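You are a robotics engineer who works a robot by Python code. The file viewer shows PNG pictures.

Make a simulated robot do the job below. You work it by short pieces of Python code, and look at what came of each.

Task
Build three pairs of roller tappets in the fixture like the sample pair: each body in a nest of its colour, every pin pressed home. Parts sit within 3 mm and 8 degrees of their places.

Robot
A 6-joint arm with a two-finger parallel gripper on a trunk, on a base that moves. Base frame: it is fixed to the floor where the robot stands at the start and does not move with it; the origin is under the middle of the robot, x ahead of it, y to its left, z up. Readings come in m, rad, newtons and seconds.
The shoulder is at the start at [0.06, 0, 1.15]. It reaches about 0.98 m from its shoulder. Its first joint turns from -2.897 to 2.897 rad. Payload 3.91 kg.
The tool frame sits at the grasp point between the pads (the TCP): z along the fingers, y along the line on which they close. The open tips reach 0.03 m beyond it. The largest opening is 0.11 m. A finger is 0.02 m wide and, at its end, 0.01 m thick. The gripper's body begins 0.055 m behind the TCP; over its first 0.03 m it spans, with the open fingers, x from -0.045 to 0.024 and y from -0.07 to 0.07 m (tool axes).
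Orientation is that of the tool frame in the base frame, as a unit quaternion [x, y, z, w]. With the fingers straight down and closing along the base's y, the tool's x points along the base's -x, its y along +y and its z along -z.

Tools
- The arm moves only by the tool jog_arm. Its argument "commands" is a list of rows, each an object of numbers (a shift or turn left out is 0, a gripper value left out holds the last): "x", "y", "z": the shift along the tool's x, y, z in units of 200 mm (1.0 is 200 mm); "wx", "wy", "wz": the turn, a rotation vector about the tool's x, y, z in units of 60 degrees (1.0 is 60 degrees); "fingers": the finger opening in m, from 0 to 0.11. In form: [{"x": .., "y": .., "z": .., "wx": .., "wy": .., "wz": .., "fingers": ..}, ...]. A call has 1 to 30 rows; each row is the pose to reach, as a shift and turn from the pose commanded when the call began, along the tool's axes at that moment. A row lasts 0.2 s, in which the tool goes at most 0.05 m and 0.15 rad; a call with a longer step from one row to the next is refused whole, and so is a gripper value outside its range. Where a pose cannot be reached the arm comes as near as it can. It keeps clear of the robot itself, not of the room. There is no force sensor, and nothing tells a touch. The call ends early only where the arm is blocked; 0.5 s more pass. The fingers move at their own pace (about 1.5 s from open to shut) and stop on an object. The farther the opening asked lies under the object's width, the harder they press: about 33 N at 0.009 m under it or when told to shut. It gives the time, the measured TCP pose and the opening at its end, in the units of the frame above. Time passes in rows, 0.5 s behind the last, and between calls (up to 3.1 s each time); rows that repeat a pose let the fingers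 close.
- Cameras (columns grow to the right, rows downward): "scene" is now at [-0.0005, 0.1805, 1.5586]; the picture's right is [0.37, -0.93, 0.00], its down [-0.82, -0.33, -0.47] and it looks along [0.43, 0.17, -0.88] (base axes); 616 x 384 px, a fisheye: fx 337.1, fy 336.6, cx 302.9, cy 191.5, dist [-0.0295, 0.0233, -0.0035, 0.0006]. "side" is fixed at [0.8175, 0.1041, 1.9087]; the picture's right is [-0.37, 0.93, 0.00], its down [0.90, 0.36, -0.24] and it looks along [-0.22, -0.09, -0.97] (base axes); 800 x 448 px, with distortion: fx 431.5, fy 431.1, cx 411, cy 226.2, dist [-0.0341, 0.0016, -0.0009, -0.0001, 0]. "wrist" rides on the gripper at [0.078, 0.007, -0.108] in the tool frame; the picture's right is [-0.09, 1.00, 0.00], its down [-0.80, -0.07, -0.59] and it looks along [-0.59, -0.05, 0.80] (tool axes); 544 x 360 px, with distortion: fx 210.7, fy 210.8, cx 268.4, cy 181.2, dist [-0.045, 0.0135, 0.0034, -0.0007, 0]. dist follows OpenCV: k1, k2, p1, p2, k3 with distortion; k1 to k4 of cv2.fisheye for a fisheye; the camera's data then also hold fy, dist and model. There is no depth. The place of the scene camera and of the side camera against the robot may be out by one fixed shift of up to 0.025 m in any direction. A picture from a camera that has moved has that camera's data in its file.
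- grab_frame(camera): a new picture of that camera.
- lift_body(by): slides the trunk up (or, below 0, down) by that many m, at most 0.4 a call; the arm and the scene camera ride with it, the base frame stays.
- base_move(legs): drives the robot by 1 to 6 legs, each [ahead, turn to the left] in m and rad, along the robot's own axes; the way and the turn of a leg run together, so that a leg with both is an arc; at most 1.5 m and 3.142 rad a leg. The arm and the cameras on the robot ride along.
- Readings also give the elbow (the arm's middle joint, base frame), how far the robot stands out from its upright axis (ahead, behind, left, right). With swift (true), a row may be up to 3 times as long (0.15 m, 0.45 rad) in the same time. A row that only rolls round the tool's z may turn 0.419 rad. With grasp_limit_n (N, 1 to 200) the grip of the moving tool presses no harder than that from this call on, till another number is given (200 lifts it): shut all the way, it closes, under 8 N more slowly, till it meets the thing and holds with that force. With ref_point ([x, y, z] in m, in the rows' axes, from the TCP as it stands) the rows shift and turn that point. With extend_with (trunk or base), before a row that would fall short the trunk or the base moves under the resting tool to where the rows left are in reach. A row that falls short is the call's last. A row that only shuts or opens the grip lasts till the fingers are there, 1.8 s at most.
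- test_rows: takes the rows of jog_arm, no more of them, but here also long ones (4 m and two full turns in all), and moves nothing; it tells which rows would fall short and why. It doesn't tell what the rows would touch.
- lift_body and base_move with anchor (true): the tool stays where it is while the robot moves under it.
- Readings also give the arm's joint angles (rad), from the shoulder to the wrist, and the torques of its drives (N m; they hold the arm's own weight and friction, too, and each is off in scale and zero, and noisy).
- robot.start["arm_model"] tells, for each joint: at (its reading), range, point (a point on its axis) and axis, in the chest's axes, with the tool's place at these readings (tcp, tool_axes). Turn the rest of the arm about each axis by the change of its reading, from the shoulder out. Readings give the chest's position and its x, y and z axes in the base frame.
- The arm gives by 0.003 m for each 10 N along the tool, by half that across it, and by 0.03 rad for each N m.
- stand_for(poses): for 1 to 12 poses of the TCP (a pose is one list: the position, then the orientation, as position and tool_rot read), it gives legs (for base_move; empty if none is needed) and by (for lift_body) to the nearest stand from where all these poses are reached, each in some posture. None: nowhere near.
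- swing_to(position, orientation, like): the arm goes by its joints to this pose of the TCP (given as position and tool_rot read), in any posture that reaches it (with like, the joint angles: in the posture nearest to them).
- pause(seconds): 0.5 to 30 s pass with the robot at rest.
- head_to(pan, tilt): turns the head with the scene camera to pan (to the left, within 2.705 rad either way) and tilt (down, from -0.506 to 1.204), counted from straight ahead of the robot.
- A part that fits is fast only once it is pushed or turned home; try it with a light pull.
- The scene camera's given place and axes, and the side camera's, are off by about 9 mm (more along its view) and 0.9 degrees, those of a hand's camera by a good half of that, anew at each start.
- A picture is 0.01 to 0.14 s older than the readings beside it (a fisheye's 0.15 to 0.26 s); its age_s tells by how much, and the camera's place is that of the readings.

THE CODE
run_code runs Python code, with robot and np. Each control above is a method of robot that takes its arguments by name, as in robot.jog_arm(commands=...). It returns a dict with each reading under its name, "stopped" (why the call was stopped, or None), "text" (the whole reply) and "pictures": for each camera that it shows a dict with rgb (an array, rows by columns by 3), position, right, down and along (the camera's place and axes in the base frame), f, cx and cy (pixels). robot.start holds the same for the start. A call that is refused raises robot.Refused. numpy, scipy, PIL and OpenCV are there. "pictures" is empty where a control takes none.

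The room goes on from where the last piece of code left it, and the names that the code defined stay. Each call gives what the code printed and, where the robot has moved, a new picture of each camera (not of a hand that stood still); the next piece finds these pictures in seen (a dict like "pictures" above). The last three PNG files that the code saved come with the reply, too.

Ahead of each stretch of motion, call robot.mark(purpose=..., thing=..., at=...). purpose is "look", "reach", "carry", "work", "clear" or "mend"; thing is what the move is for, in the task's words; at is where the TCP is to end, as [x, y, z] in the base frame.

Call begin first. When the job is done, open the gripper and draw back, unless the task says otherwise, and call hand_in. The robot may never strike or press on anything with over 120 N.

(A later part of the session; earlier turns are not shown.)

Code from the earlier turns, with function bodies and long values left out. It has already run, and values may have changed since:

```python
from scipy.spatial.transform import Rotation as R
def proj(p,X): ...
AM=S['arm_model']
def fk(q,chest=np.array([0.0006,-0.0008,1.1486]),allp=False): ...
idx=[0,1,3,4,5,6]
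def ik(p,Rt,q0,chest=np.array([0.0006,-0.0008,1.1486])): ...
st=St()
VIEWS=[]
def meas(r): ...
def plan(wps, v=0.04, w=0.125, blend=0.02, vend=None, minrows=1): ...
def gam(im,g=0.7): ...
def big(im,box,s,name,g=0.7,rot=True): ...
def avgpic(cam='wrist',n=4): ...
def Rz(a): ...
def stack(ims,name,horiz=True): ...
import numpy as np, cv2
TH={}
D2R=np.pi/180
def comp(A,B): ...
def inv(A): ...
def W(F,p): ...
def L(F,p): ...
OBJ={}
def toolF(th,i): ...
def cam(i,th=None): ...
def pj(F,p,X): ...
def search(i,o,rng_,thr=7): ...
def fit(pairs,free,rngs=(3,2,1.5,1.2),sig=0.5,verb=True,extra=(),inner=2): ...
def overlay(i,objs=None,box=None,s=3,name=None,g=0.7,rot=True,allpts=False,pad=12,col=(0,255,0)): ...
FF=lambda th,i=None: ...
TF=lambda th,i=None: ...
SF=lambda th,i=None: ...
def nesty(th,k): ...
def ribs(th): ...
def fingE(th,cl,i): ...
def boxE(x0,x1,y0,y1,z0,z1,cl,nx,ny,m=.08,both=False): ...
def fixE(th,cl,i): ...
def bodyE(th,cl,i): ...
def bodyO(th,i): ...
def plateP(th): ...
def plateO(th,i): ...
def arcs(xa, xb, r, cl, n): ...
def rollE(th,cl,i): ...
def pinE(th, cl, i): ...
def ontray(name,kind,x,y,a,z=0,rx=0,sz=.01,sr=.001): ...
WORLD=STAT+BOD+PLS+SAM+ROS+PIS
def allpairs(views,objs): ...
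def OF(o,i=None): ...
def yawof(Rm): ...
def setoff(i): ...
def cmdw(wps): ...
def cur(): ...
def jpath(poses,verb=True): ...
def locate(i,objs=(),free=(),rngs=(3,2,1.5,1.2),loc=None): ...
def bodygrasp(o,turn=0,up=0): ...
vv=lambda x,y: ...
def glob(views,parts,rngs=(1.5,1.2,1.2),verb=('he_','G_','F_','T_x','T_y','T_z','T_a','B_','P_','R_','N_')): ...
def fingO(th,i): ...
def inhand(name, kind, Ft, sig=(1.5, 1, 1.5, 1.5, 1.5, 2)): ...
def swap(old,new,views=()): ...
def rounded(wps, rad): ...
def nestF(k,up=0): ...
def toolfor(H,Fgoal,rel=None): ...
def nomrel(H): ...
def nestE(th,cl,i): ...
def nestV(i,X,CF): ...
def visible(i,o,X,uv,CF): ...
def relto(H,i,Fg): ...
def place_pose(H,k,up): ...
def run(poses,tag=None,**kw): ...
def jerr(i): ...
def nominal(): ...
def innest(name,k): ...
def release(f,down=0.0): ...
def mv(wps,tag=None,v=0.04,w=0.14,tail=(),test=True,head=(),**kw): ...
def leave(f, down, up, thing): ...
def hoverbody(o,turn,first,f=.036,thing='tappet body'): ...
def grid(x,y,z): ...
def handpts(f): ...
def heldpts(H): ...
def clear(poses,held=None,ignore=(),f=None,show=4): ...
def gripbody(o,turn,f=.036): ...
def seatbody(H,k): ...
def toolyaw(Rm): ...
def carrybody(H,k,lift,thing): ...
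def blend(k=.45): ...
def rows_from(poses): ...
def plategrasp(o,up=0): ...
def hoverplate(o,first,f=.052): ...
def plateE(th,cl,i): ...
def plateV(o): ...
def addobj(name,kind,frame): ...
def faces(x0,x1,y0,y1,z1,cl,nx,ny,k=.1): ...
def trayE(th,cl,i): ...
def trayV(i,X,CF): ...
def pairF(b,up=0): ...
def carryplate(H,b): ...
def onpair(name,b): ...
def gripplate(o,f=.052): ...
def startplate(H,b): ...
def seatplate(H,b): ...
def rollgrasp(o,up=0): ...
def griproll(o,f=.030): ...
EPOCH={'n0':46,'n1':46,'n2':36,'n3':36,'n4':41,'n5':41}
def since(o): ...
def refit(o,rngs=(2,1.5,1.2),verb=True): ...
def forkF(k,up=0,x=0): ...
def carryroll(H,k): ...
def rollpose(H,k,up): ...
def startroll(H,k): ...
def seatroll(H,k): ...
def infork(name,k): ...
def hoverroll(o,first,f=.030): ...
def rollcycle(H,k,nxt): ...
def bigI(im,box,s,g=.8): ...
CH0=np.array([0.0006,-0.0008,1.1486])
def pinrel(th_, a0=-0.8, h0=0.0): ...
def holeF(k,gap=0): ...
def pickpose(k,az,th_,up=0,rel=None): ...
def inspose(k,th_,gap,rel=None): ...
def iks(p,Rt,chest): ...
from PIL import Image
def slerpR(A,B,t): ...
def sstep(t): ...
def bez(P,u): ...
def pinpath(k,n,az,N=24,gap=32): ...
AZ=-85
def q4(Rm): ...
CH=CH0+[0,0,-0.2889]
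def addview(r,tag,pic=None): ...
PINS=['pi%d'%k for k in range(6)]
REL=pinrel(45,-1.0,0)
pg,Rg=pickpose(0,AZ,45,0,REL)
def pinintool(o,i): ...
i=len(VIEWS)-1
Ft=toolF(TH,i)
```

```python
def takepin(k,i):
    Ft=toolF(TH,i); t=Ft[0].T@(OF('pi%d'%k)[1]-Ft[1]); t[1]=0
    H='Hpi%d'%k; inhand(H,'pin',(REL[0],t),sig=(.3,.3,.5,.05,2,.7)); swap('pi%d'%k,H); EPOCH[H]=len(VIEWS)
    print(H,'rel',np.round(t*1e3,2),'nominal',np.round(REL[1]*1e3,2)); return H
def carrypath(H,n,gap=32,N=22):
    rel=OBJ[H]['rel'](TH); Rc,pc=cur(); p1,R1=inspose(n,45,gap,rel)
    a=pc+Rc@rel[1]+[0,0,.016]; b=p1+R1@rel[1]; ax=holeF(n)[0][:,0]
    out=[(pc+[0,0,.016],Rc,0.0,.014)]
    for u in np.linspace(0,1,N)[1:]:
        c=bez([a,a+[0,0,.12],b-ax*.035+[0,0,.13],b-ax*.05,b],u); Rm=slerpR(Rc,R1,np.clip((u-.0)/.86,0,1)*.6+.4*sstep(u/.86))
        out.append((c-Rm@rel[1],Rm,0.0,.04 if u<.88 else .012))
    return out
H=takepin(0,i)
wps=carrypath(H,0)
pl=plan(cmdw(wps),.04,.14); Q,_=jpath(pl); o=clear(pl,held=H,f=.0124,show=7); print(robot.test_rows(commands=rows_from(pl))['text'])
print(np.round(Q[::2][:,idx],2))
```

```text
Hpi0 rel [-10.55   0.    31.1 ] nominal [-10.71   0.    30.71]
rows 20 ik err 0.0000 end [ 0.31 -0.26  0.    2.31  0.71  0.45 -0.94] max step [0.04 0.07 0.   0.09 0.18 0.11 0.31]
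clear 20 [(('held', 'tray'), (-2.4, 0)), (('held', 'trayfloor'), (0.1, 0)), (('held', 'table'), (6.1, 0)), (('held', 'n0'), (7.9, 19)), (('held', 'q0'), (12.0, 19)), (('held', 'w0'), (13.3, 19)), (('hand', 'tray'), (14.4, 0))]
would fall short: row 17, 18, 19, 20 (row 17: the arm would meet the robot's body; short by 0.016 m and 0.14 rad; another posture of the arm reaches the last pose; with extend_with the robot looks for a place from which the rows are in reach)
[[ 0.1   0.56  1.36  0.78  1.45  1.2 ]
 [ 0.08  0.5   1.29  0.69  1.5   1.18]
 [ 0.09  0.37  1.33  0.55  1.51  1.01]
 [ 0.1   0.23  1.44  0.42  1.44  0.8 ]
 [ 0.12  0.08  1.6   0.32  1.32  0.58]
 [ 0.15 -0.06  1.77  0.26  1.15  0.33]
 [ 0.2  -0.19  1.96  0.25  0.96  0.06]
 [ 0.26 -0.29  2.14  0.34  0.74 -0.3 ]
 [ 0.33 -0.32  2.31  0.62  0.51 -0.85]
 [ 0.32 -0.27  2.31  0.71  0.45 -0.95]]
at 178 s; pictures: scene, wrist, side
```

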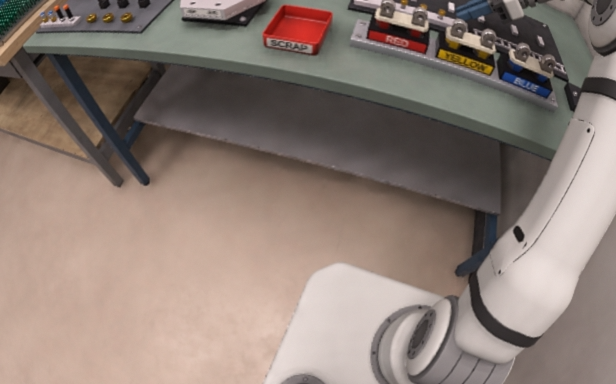

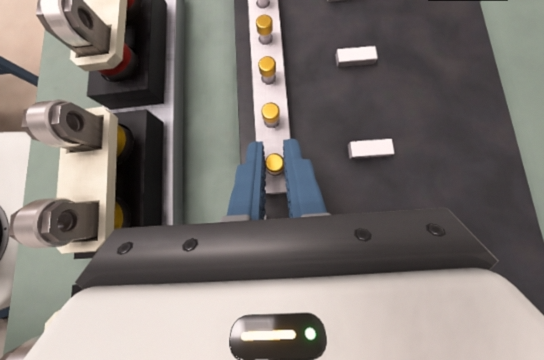

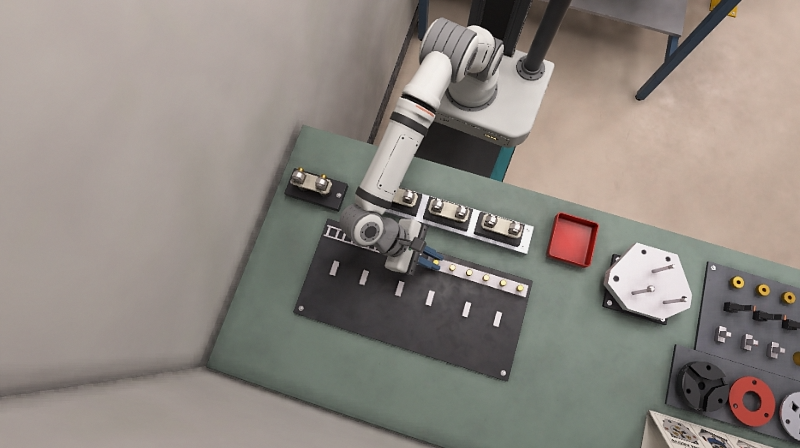

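```python
def tst(wps):
    pl=plan(cmdw(wps),.04,.14); return robot.test_rows(commands=rows_from(pl[:30]))['text']
for n in range(6): print(n,tst(carrypath(H,n)))
AMp=fk([0.32,-0.27,0,2.31,0.71,0.45,-0.95],allp=True); print(np.round(AMp[2],3),AMp[0])
print(AM)
```

```text
0 would fall short: row 17, 18, 19, 20 (row 17: the arm would meet the robot's body; short by 0.016 m and 0.14 rad; another posture of the arm reaches the last pose; with extend_with the robot looks for a place from which the rows are in reach)
1 every row is in reach
2 every row is in reach
3 every row is in reach
4 every row is in reach
5 every row is in reach
[[ 0.061 -0.001  0.7  ]
 [ 0.061 -0.001  0.86 ]
 [ 0.03   0.009  0.975]
 [-0.006  0.021  1.255]
 [ 0.11  -0.017  1.236]
 [ 0.323 -0.088  1.122]
 [ 0.373 -0.083  1.073]] [ 0.4689 -0.0749  0.9781]
{'at': [0.66288, 0.02304, 0.0, 2.10853, 0.0, 1.01002, -0.66288], 'range': [[-2.86234, 2.86234], [-1.46608, 2.05949], [0.0, 0.0], [0.03491, 2.56563], [-2.86234, 2.86234], [-2.00713, 2.00713], [-3.00197, 3.00197]], 'point': [[0.06, 0.0, -0.1598], [0.06, 0.0, 0.0002], [0.0621, -0.0017, 0.1201], [0.097, -0.0289, 0.3992], [0.1919, -0.103, 0.3682], [0.3598, -0.2341, 0.2344], [0.3598, -0.2341, 0.1644]], 'axis': [[0.0, 0.0, -1.0], [0.6154, 0.7882, 0.0], [0.0, 0.0, 0.0], [0.6154, 0.7882, 0.0], [0.6675, -0.5212, -0.5318], [0.6154, 0.7882, 0.0], [0.0, 0.0, -1.0]], 'slides': [False, False, False, False, False, False, False], 'tcp': [0.3598, -0.2341, 0.0294], 'tool_axes': [[-1.0, 0.0, 0.0], [0.0, 1.0, 0.0], [0.0, 0.0, -1.0]]}
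at 178 s; pictures: scene, wrist, side
```

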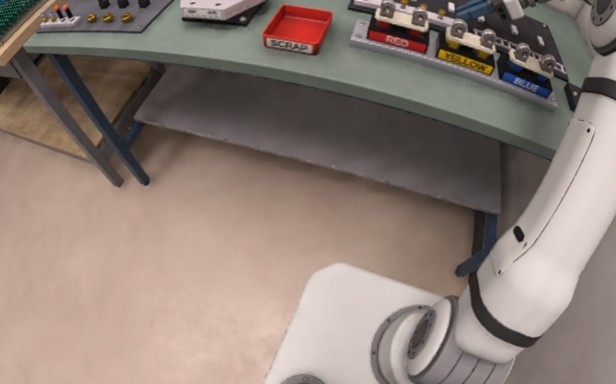

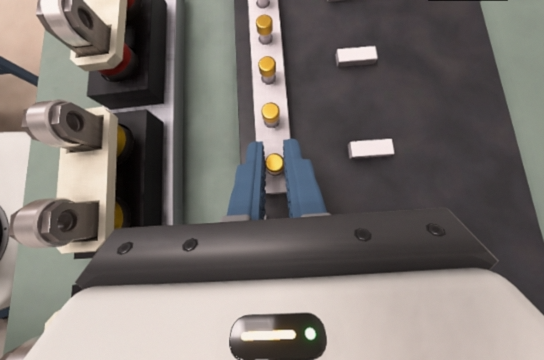

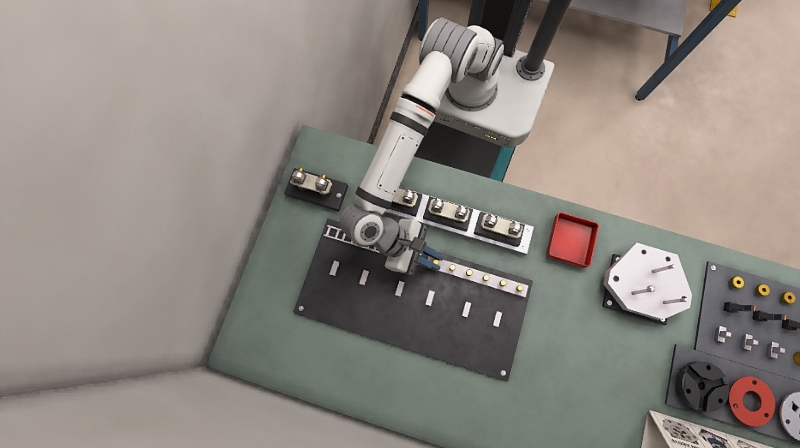

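```python
def inspose2(n,gap,rel,roll=0):
    Fh=holeF(n,gap); Fh=(Fh[0]@R.from_euler('x',roll,degrees=True).as_matrix(),Fh[1])
    Rm,p=comp(Fh,inv(rel)); return p,Rm
def probe(n,rel,roll):
    gs=[0,10,20,30,40,50,60,70,80]
    p0,R0=inspose2(n,0,rel,roll)
    poses=[(st.p+[0,0,.1],st.R,0),(p0+[.03,0,.06],R0,0)]+[inspose2(n,g,rel,roll)+(0,) for g in gs]
    t=robot.test_rows(commands=rows_from(poses))['text']
    q,e=ik(*inspose2(n,30,rel,roll),[0.2,-.2,0,2.3,.5,.5,-.6])
    print(n,'roll',roll,np.round(q[idx],2),t[:110])
rel=OBJ[H]['rel'](TH)
for n,ro in((1,0),(2,0),(0,0),(0,-12),(0,12),(0,-24),(0,24)): probe(n,rel,ro)
for th_ in(40,35): print(th_); probe(0,pinrel(th_,-1),0)
```

```text
1 roll 0 [ 0.11 -0.3   2.34  0.42  0.36 -0.53] would fall short: row 11 (row 11: the arm would meet the robot's body; short by 0.008 m and 0.0 rad; the last 
2 roll 0 [-0.15 -0.31  2.35 -0.14  0.33  0.17] would fall short: row 10, 11 (row 10: the arm would meet the robot's body; short by 0.004 m and 0.0 rad; the l
0 roll 0 [ 0.31 -0.25  2.3   0.69  0.44 -0.93] would fall short: row 7, 8, 9, 10, 11 (row 7: the arm would meet the robot's body; short by 0.007 m and 0.0 ra
0 roll -12 [ 0.19 -0.28  2.33  0.2   0.29 -0.53] every row is in reach
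0 roll 12 [ 0.41 -0.21  2.28  0.93  0.62 -1.07] would fall short: row 8, 9, 10, 11 (row 8: the arm would meet the robot's body; short by 0.006 m and 0.0 rad; 
0 roll -24 [ 0.08 -0.29  2.37 -0.69  0.26  0.25] would fall short: row 11 (row 11: the arm would meet the robot's body; short by 0.005 m and 0.0 rad; no clear 
0 roll 24 [ 0.5  -0.16  2.26  1.07  0.8  -1.11] every row is in reach
40
0 roll 0 [ 0.29 -0.23  2.24  0.49  0.52 -0.73] would fall short: row 8, 9, 10, 11 (row 8: the arm would meet the robot's body; short by 0.005 m and 0.0 rad; 
35
0 roll 0 [ 0.27 -0.21  2.18  0.36  0.62 -0.59] would fall short: row 10, 11 (row 10: the arm would meet the robot's body; short by 0.012 m and 0.0 rad; the l
at 178 s; pictures: scene, wrist, side
```

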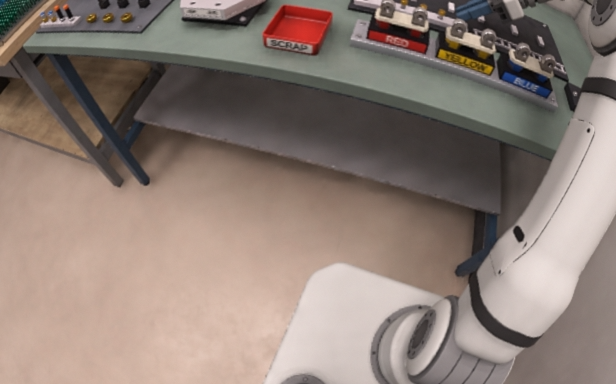

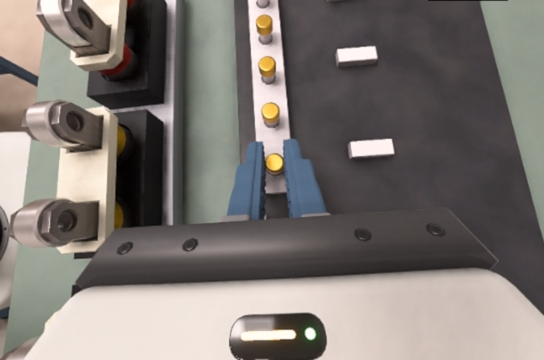

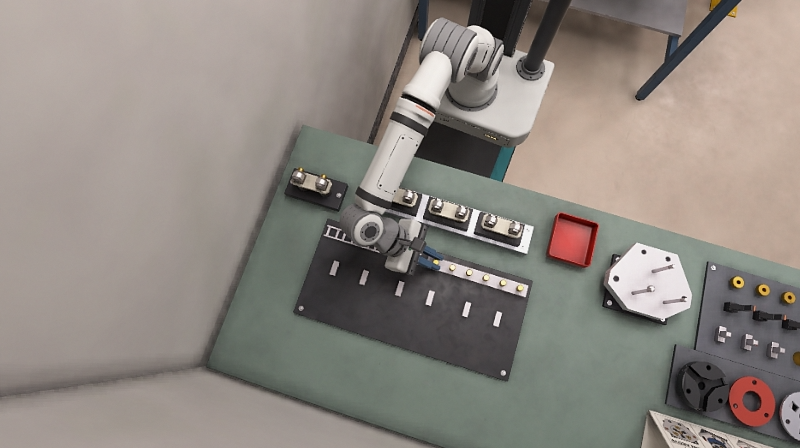

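```python
ROLL={0:-10,1:0,2:0,3:0,4:0,5:0}
def carrypath(H,n,gap=32,N=22):
    rel=OBJ[H]['rel'](TH); Rc,pc=cur(); p1,R1=inspose2(n,gap,rel,ROLL[n])
    a=pc+Rc@rel[1]+[0,0,.016]; b=p1+R1@rel[1]; ax=holeF(n)[0][:,0]
    out=[(pc+[0,0,.016],Rc,0.0,.014)]
    for u in np.linspace(0,1,N)[1:]:
        c=bez([a,a+[0,0,.12],b-ax*.035+[0,0,.13],b-ax*.05,b],u); Rm=slerpR(Rc,R1,np.clip((u-.0)/.86,0,1)*.6+.4*sstep(u/.86))
        out.append((c-Rm@rel[1],Rm,0.0,.04 if u<.88 else .012))
    return out
wps=carrypath(H,0)
pl=plan(cmdw(wps),.04,.14); Q,_=jpath(pl); o=clear(pl[2:],held=H,f=.0124,show=5)
assert min(v[0] for k,v in o.items() if k[1] not in('tray','trayfloor','table'))>5
robot.mark(purpose='carry',thing='pin',at=inspose2(0,0,OBJ[H]['rel'](TH),ROLL[0])[0].tolist())
w=cmdw(wps[:1]); nominal(); wps[0]=(w[0][0]-st.dp,st.dR.T@w[0][1])+wps[0][2:]
r=mv(wps,'front n0')
i=len(VIEWS)-1; locate(i)
overlay(i,box=(170,60,390,240),s=5,name='/tmp/o.png')
big(VIEWS[i]['pic']['rgb'],(230,110,330,210),10,'/tmp/b.png')
```

```text
rows 21 ik err 0.0000 end [ 0.22 -0.28  0.    2.33  0.33  0.31 -0.65] max step [0.03 0.07 0.   0.09 0.14 0.14 0.26]
clear 19 [(('held', 'n0'), (7.9, 18)), (('held', 'tray'), (12.1, 0)), (('held', 'q0'), (12.1, 18)), (('held', 'w0'), (13.3, 18)), (('held', 'trayfloor'), (22.9, 0))]
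front n0 79 t 182.7 pos [ 0.4719 -0.0725  0.9757] err mm [-0.7 -1.5  0.3] rot err deg [ 0.25  0.04 -0.09] grip 0.0124 tau [0.21, -4.54, 0.22, -8.69, 0.22, -1.01, -0.12]
n 235 med|r| 0.20
v79_rx=0.04(0.02)  v79_ry=-0.06(0.04)  v79_rz=-0.02(0.04)  v79_x=0.21(0.19)  v79_y=0.26(0.15)  v79_z=-0.39(0.11)
cmd-act [0.48 1.66 0.27] [-0.23  0.01  0.17]
at 183 s; pictures: scene, wrist, side, o.png, b.png
```

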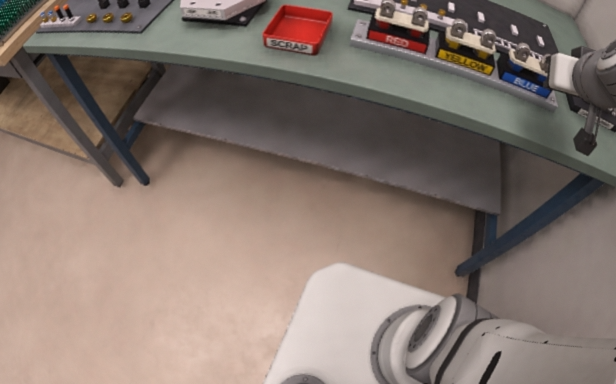

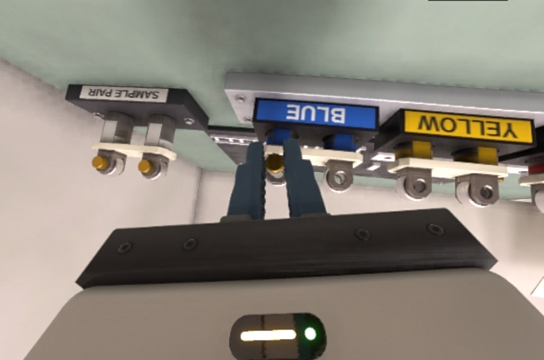

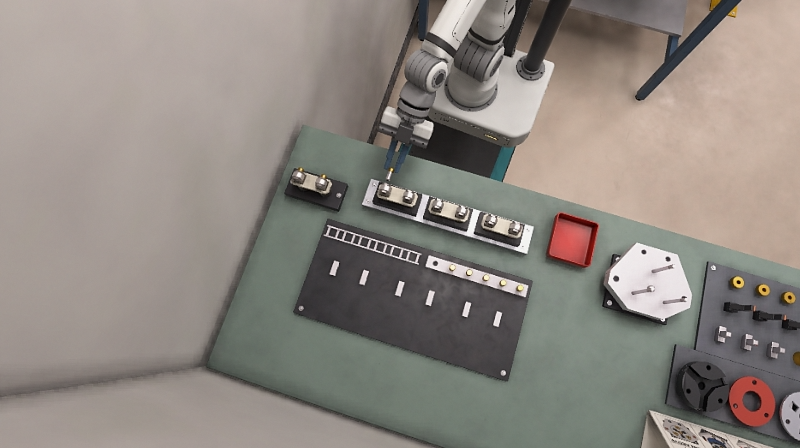

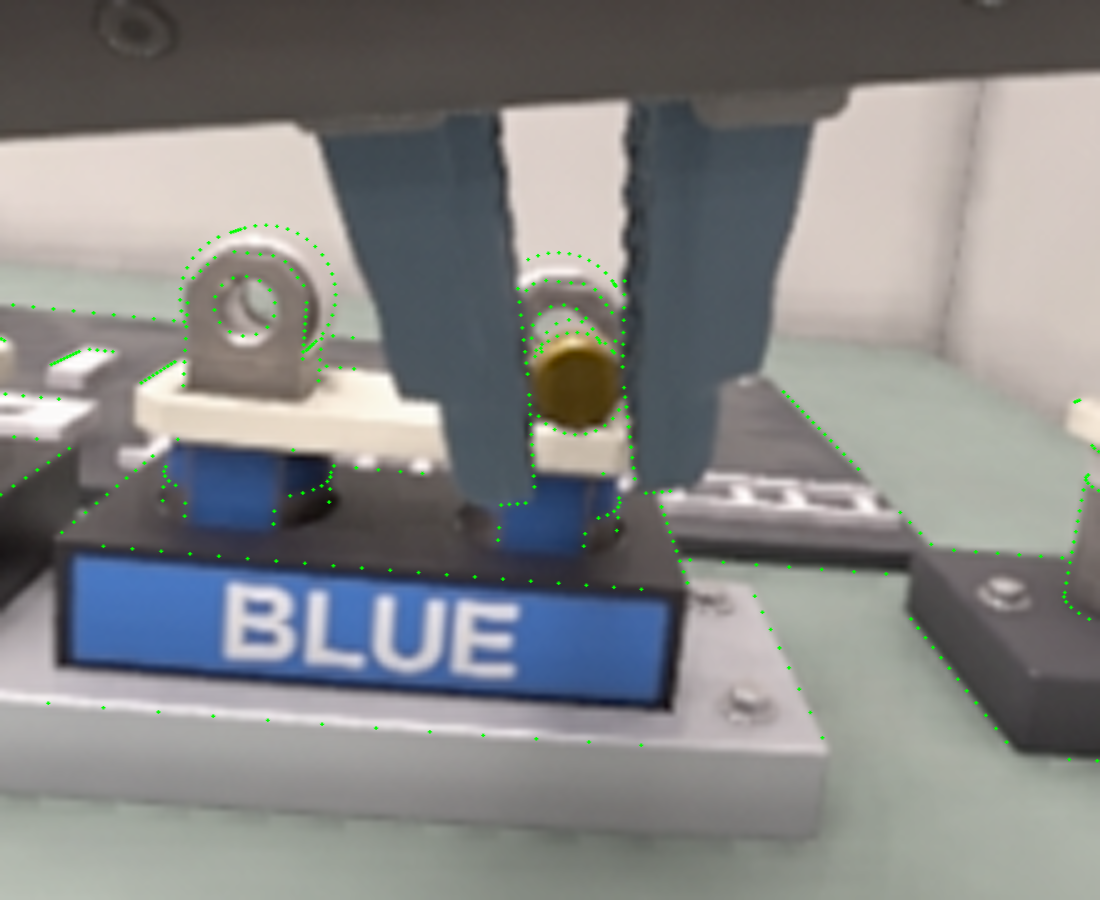

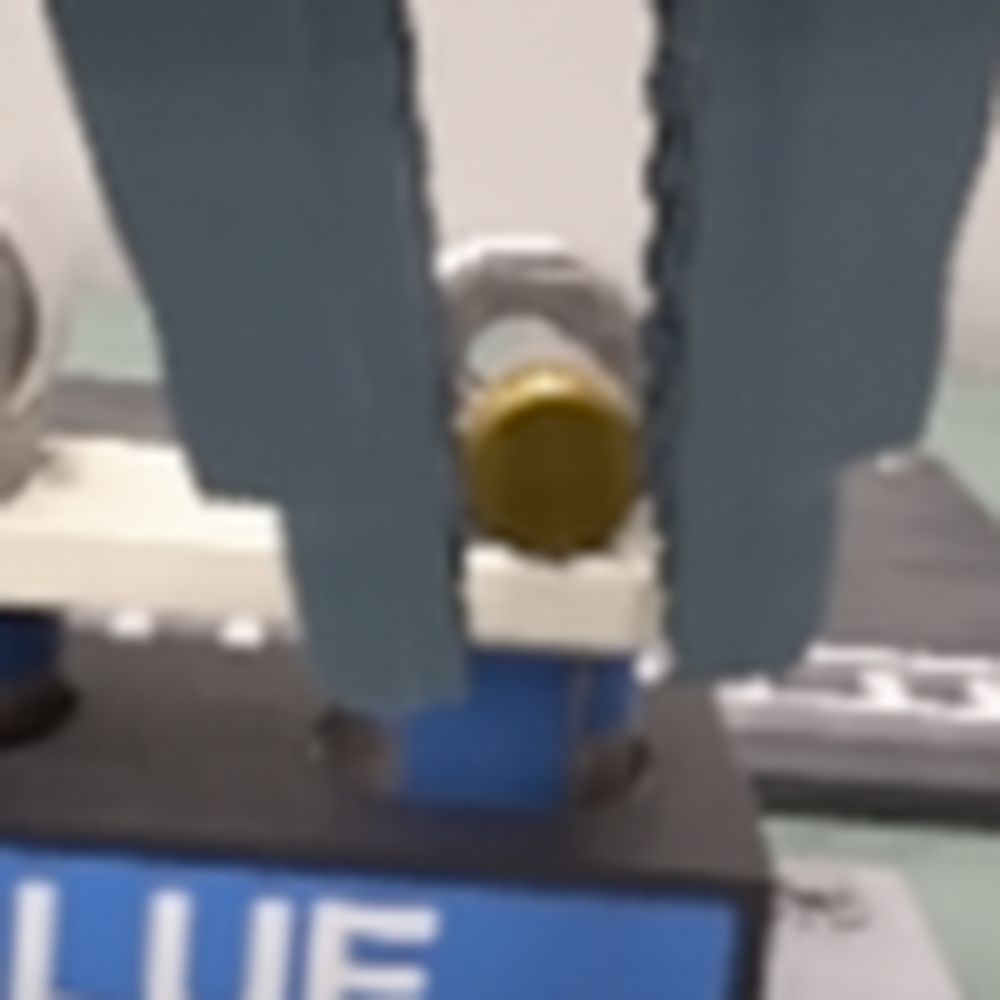

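```python
VIEWS[i]['pic']=avgpic(n=10)
im=VIEWS[i]['pic']['rgb']
stack([bigI(im,(315,150,365,200),12,1.0),bigI(im,(388,160,438,210),12,1.0)],'/tmp/a.png')
overlay(i,box=(315,150,365,200),s=12,name='/tmp/o1.png',g=1.0); overlay(i,box=(388,160,438,210),s=12,name='/tmp/o2.png',g=1.0)
stack([Image.open('/tmp/o1.png').copy(),Image.open('/tmp/o2.png').copy()],'/tmp/o.png')
stack([bigI(im,(80,125,180,190),8,1.0),bigI(im,(450,160,515,225),8,1.0)],'/tmp/c.png')
import os; os.remove('/tmp/o1.png'); os.remove('/tmp/o2.png')
Image.open('/tmp/a.png').save('/tmp/a.png'); Image.open('/tmp/o.png').save('/tmp/o.png'); Image.open('/tmp/c.png').save('/tmp/c.png')
print({k:round(float(v),2) for k,v in TH.items() if k.startswith('B_')})
print({k:round(float(v),2) for k,v in TH.items() if k[0] in 'nw' and k[1].isdigit()})
```

```text
{'B_r': 15.2, 'B_fl': 12.82, 'B_hs': 40.43, 'B_b0': 29.89, 'B_b1': 38.45, 'B_t0': 12.59, 'B_tw': 7.87, 'B_nx': 10.74, 'B_ny': 9.87, 'B_sl': 6.67, 'B_zf': 51.01, 'B_zp': 63.54, 'B_hr': 5.31, 'B_zt': 72.43, 'B_ty': 4.88, 'B_zc': 66.8}
{'n4_x': 0.07, 'n4_y': 0.17, 'n4_z': 0.37, 'n4_rx': -0.06, 'n4_ry': -0.16, 'n4_a': -0.48, 'n1_x': -0.28, 'n1_y': 0.4, 'n1_z': 0.29, 'n1_rx': 0.28, 'n1_ry': 0.13, 'n1_a': 0.25, 'n0_x': 0.18, 'n0_y': 0.28, 'n0_z': 0.59, 'n0_rx': -0.13, 'n0_ry': 0.12, 'n0_a': 0.98, 'n2_x': 0.2, 'n2_y': 0.04, 'n2_z': 0.43, 'n2_rx': -0.0, 'n2_ry': 0.17, 'n2_a': 0.5, 'n5_x': 0.6, 'n5_y': -0.16, 'n5_z': 0.63, 'n5_rx': -0.28, 'n5_ry': -0.18, 'n5_a': 0.11, 'n3_x': -0.36, 'n3_y': 0.12, 'n3_z': 0.51, 'n3_rx': 0.21, 'n3_ry': 0.06, 'n3_a': 0.2, 'w0_x': 0.0, 'w0_y': 0.0, 'w0_z': 0.0, 'w0_a': 0.0, 'w1_x': 0.0, 'w1_y': 0.0, 'w1_z': 0.0, 'w1_a': 0.0, 'w2_x': 0.0, 'w2_y': 0.0, 'w2_z': 0.0, 'w2_a': 0.0, 'w3_x': 0.0, 'w3_y': 0.0, 'w3_z': 0.0, 'w3_a': 0.0, 'w4_x': 0.0, 'w4_y':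 0.0, 'w4_z': 0.0, 'w4_a': 0.0, 'w5_x': 0.0, 'w5_y': 0.0, 'w5_z': 0.0, 'w5_a': 0.0}
at 183 s; pictures: a.png, o.png, c.png
```

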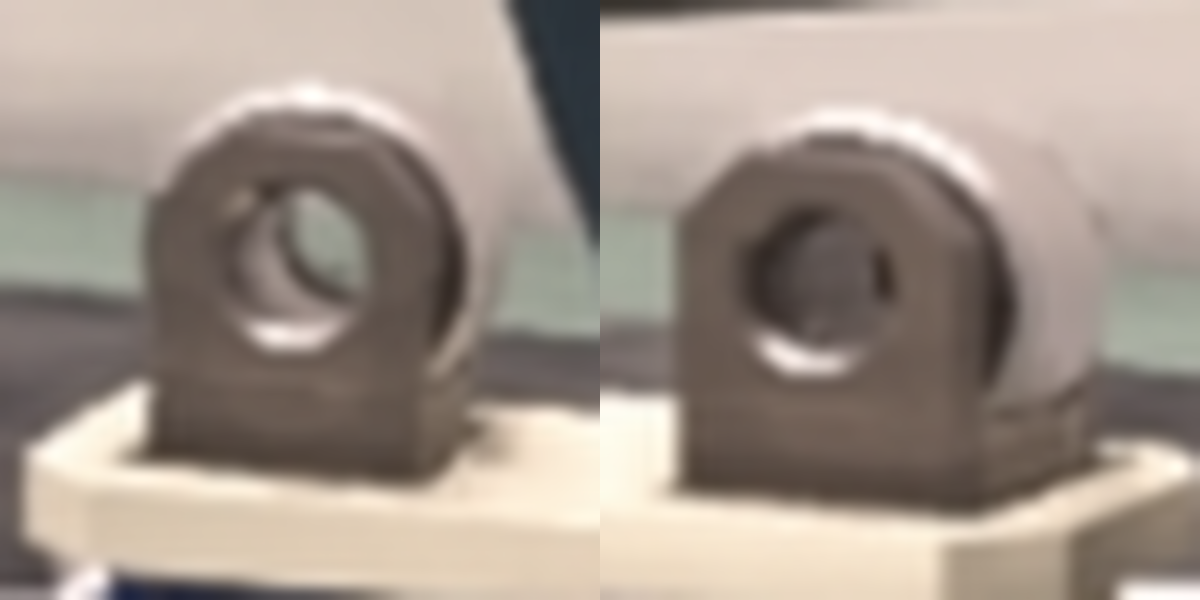

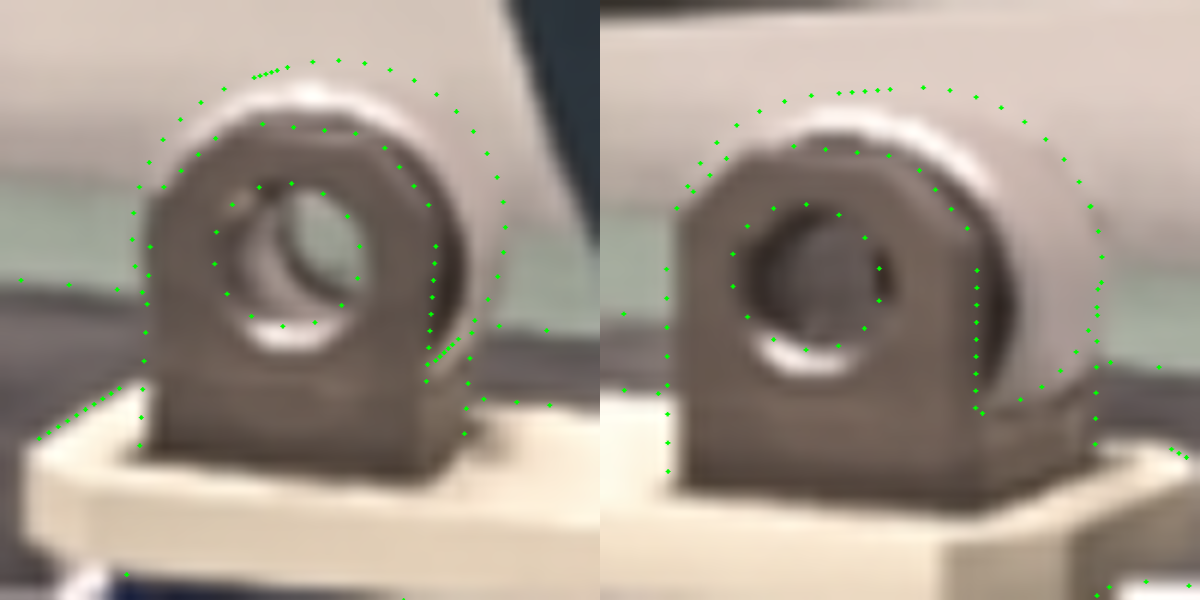

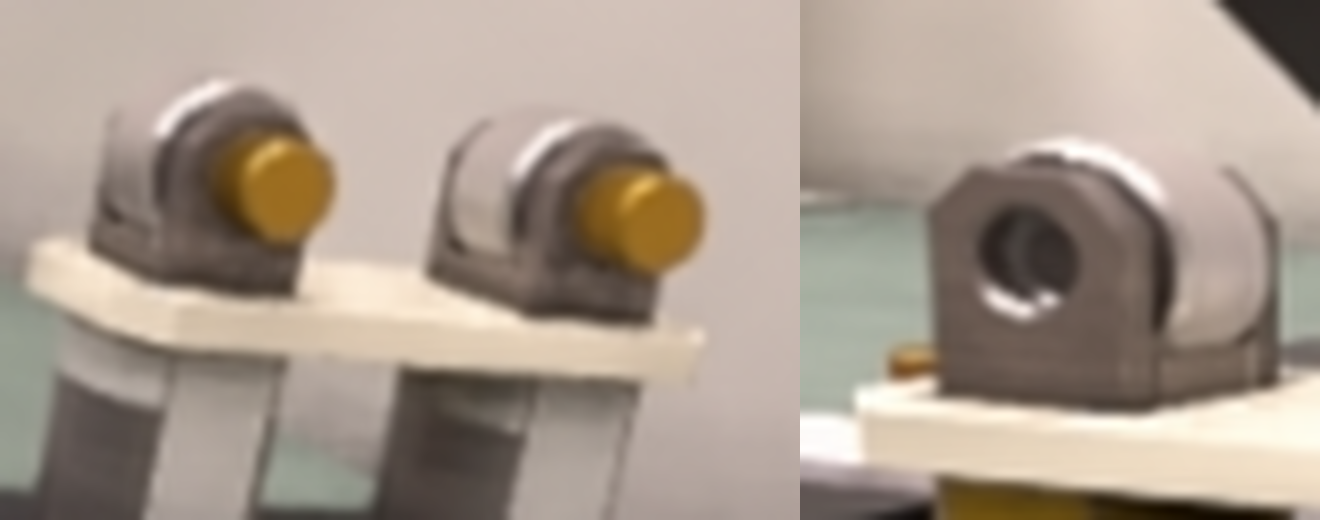

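```python
from PIL import ImageDraw
def rectface(i,F,half=14,s=16,circs=(),g=.9,rngv=None):
    # F: frame with origin on the face, x along the pin; picture: right=-y, up=+z
    n=int(2*half*s); a=(np.arange(n)+.5)/s-half
    Y,Z=np.meshgrid(-a,-a); X=W(F,np.c_[np.zeros(Y.size),Y.ravel(),Z.ravel()])
    uv=proj(cam(i),X).astype(np.float32).reshape(n,n,2)
    im=cv2.remap(np.asarray(VIEWS[i]['pic']['rgb'],np.float32),uv[...,0],uv[...,1],cv2.INTER_LANCZOS4)
    if rngv: im=(im-rngv[0])/(rngv[1]-rngv[0])*255
    o=Image.fromarray(np.ascontiguousarray(gam(np.clip(im,0,255),g))); d=ImageDraw.Draw(o)
    for t in range(-half,half+1,1):
        c=(t+half)*s; l=10 if t%5==0 else 4
        d.line([(c,0),(c,l)],fill=(255,0,0)); d.line([(0,c),(l,c)],fill=(255,0,0))
    c=half*s; d.line([(c-6,c),(c+6,c)],fill=(255,0,0)); d.line([(c,c-6),(c,c+6)],fill=(255,0,0))
    for (y,z,r_,col) in circs:
        for t in np.linspace(0,2*np.pi,36,endpoint=False):
            u,v=(half-y+r_*np.cos(t))*s,(half-z+r_*np.sin(t))*s; d.ellipse([u-1,v-1,u+1,v+1],fill=col)
    return o
stack([rectface(i,holeF(k),circs=[(0,-.7,6.1,(0,255,0))]) for k in(1,2,3)],'/tmp/a.png')
Fp=OF(H,i); Fp=(holeF(0)[0],Fp[1]); ax=Fp[0][:,0]
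stack([rectface(i,holeF(0),circs=[(0,-.7,6.1,(0,255,0))]),rectface(i,(Fp[0],Fp[1]+ax*.0215),circs=[(0,0,5,(0,255,0))]),rectface(i,(Fp[0],Fp[1]-ax*.0071),circs=[(0,0,6.82,(0,255,0))])],'/tmp/b.png')
print(relto(H,i,holeF(0)))
```

```text
(array([-31.6 ,  -1.43,  -0.46]), array([-9.78, -0.02, -0.17]))
at 183 s; pictures: a.png, b.png
```

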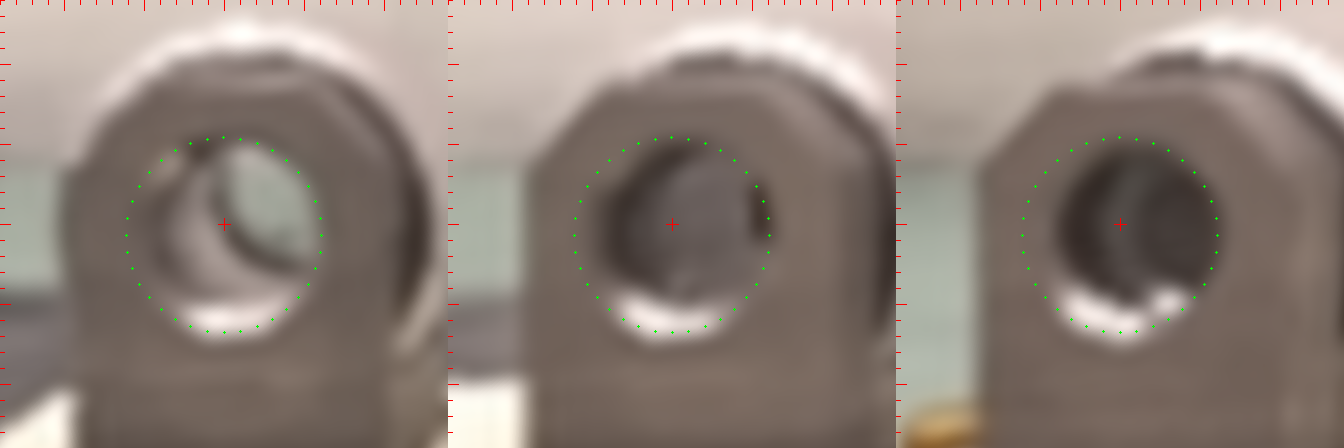

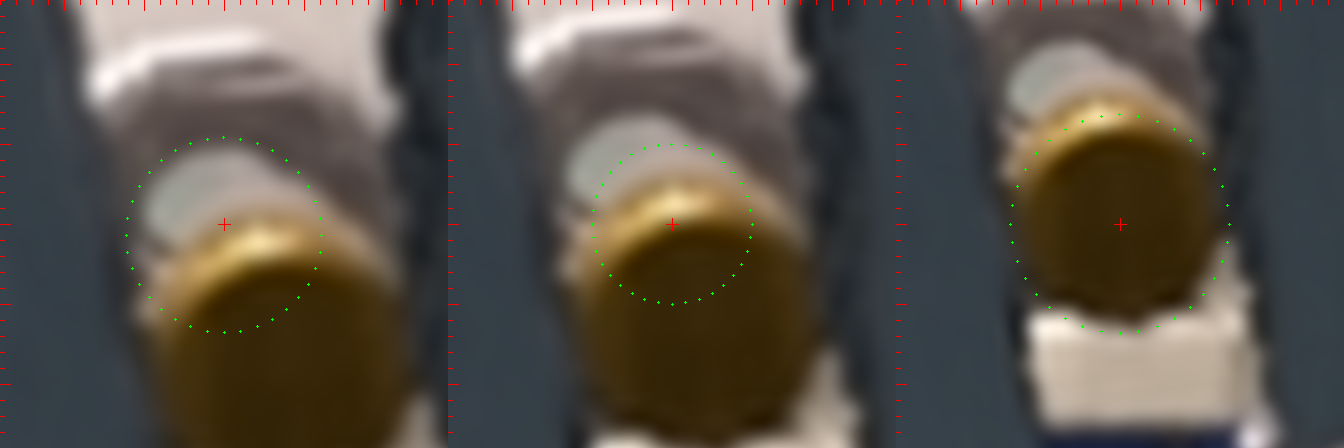

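```python
HY={k:0.0 for k in range(6)}; HY[0]=-.3; HY[1]=-.1; HY[2]=-.3; HY[3]=-.3; HZ=63.0
def holeF(k,gap=0):
    F=OF('n%d'%k); Ra=Rz(TH['F_a']*D2R); p=W(F,[-TH['B_nx'],HY[k],TH['B_zp']]); p[2]=(TH['F_z']+HZ)/1e3
    return Ra,p-Ra[:,0]*gap/1e3
print(TH['F_z'],holeF(0)[1])
def pinto(H,n,gap,dy=0,dz=0):
    p,Rm=inspose2(n,gap,OBJ[H]['rel'](TH),ROLL[n]); return p+holeF(n)[0]@np.array([0,dy,dz])/1e3,Rm
def pinview(H,n,i,name='/tmp/b.png',more=()):
    Fp=OF(H,i); Fp=(holeF(n)[0],Fp[1]); ax=Fp[0][:,0]
    stack([rectface(i,holeF(n),circs=[(0,0,6.25,(0,255,0))]),rectface(i,(Fp[0],Fp[1]-ax*.0071),circs=[(0,0,6.82,(0,255,0))])]+[rectface(i,holeF(k),circs=[(0,0,6.25,(0,255,0))]) for k in more],name)
    print('pin to hole',relto(H,i,holeF(n)))
blend(.7)
robot.mark(purpose='work',thing='pin',at=pinto(H,0,0)[0].tolist())
r=mv([pinto(H,0,26)+(0.0,),pinto(H,0,19.5)+(0.0,)],'start pin n0',v=.004)
i=len(VIEWS)-1; locate(i); pinview(H,0,i,more=[1])
```

```text
897.1077957809155 [ 0.533  -0.0688  0.9601]
start pin n0 80 t 184.1 pos [ 0.4839 -0.0681  0.9763] err mm [-0.8  1.2  1.8] rot err deg [0.17 0.05 0.06] grip 0.0124 tau [0.41, -4.21, -0.08, -8.81, 0.15, -1.03, -0.1]
n 237 med|r| 0.23
v80_rx=-0.05(0.02)  v80_ry=-0.09(0.04)  v80_rz=-0.03(0.04)  v80_x=0.44(0.17)  v80_y=-0.88(0.15)  v80_z=-0.33(0.11)
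cmd-act [ 1.12  0.75 -1.07] [-0.07  0.08 -0.02]
pin to hole (array([-19.92,   0.59,   1.23]), array([-10.09,  -0.07,   0.13]))
at 184 s; pictures: scene, wrist, side, b.png
```

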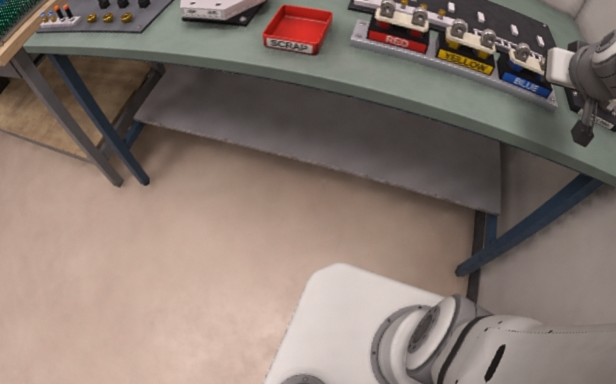

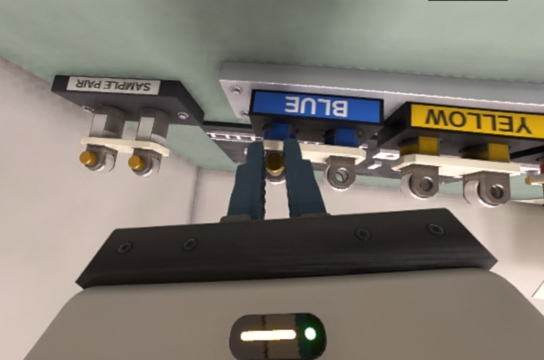

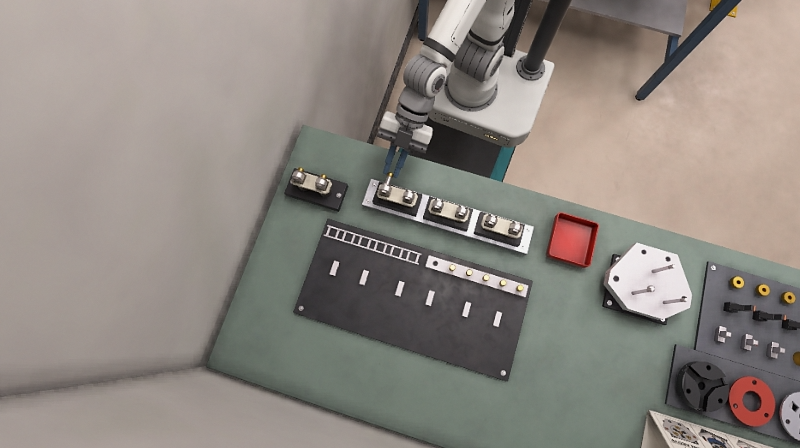

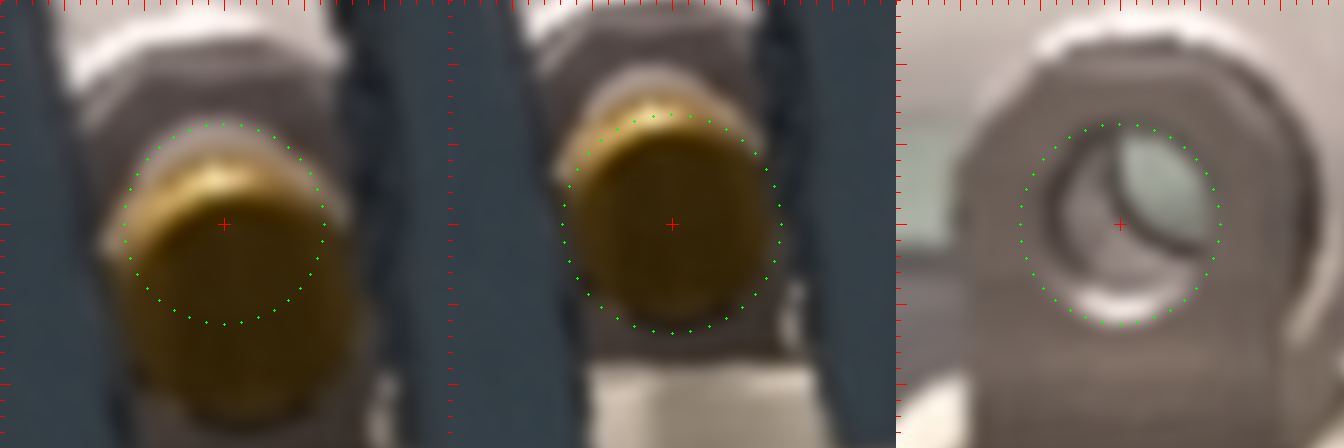

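```python
r=mv([pinto(H,0,19.2)+(0.0,.0015),pinto(H,0,14)+(0.0,.003)],'feed pin n0',v=.003)
i=len(VIEWS)-1; locate(i); pinview(H,0,i,more=[1])
```

```text
feed pin n0 81 t 185.4 pos [ 0.4888 -0.0677  0.9758] err mm [-1.9  1.6  2.5] rot err deg [-0.12 -0.29  0.14] grip 0.0124 tau [-0.13, -3.9, -0.17, -7.67, 0.24, -0.82, -0.13]
n 231 med|r| 0.23
v81_rx=0.02(0.02)  v81_ry=-0.06(0.04)  v81_rz=-0.03(0.04)  v81_x=0.62(0.18)  v81_y=-0.20(0.14)  v81_z=-0.28(0.11)
cmd-act [ 1.25  0.06 -0.89] [ 0.05  0.38 -0.06]
pin to hole (array([-13.99,   0.68,  -0.03]), array([-10.15,  -0.29,   0.01]))
at 185 s; pictures: scene, wrist, side, b.png
```

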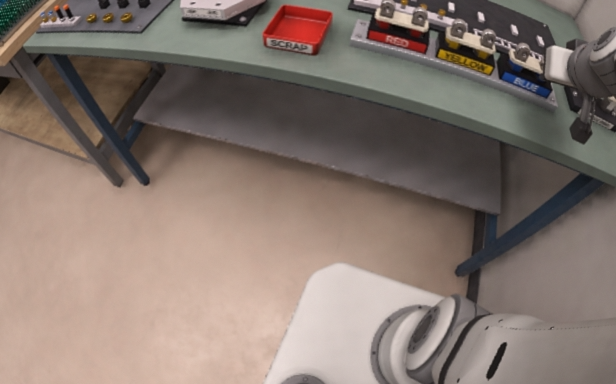

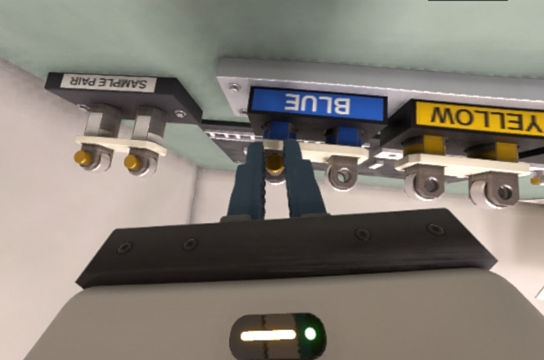

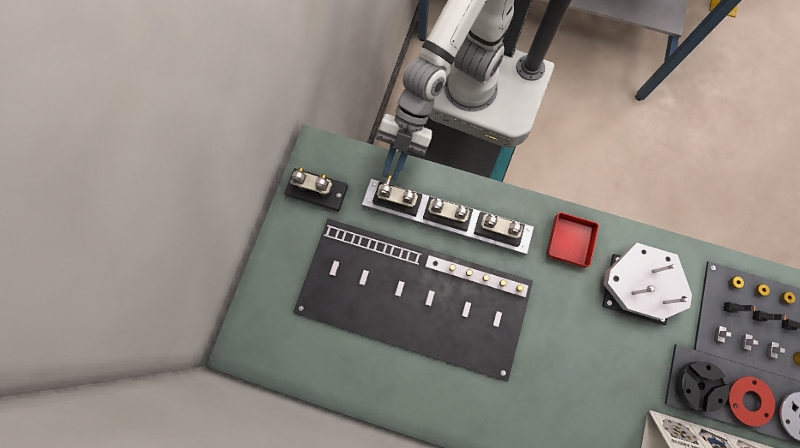

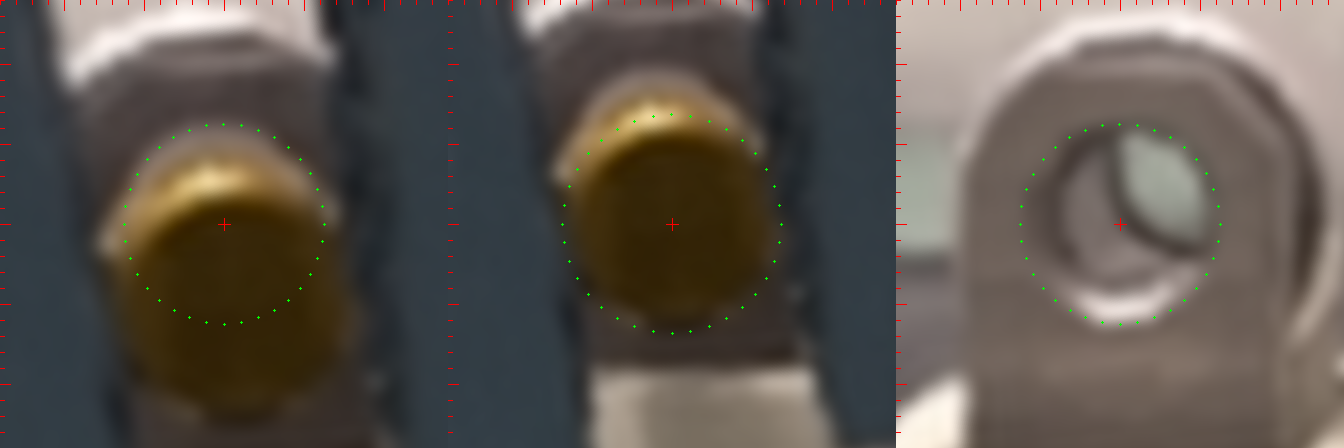

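```python
r=mv([pinto(H,0,-2.0,dy=-.2)+(0.0,)],'press pin n0',v=.004)
i=len(VIEWS)-1; locate(i); pinview(H,0,i,more=[1])
def force(i,j):
    # change of the outer force on the tool between two views, from the drive torques
    q=np.array(VIEWS[i]['q']); p,Rt=fk(q); U=p+Rt@np.array([-.01,0,.03]); J=[]
    for k in idx:
        q2=q.copy(); q2[k]+=1e-5; p2,R2=fk(q2); J.append((p2+R2@np.array([-.01,0,.03])-U)/1e-5)
    dt=(np.array(VIEWS[i]['tau'])-VIEWS[j]['tau'])[idx]
    w=np.array([1,.5,1,2,2,2])
    return np.round(np.linalg.lstsq(np.array(J)*w[:,None],dt*w,rcond=None)[0],1)
print('push',force(i,i-2))
sp=avgpic('side',6); big(sp['rgb'],(280,150,430,220),9,'/tmp/s.png',g=.9,rot=False)
```

```text
press pin n0 82 t 186.9 pos [ 0.5003 -0.0672  0.9767] err mm [-6.4  1.6  3.2] rot err deg [-0.12  0.17  0.05] grip 0.0124 tau [-1.03, -2.75, 0.28, -10.03, 0.26, -2.04, -0.07]
n 226 med|r| 0.17
v82_rx=0.05(0.02)  v82_ry=-0.07(0.04)  v82_rz=0.01(0.04)  v82_x=-0.31(0.16)  v82_y=-0.46(0.13)  v82_z=-0.29(0.11)
cmd-act [ 6.3   0.3  -1.71] [ 0.06 -0.2  -0.1 ]
pin to hole (array([-3.2 ,  0.03,  0.52]), array([-9.96,  0.57,  0.09]))
push [ 9.1  1.5 -2.1]
at 187 s; pictures: scene, wrist, side, b.png, s.png
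```

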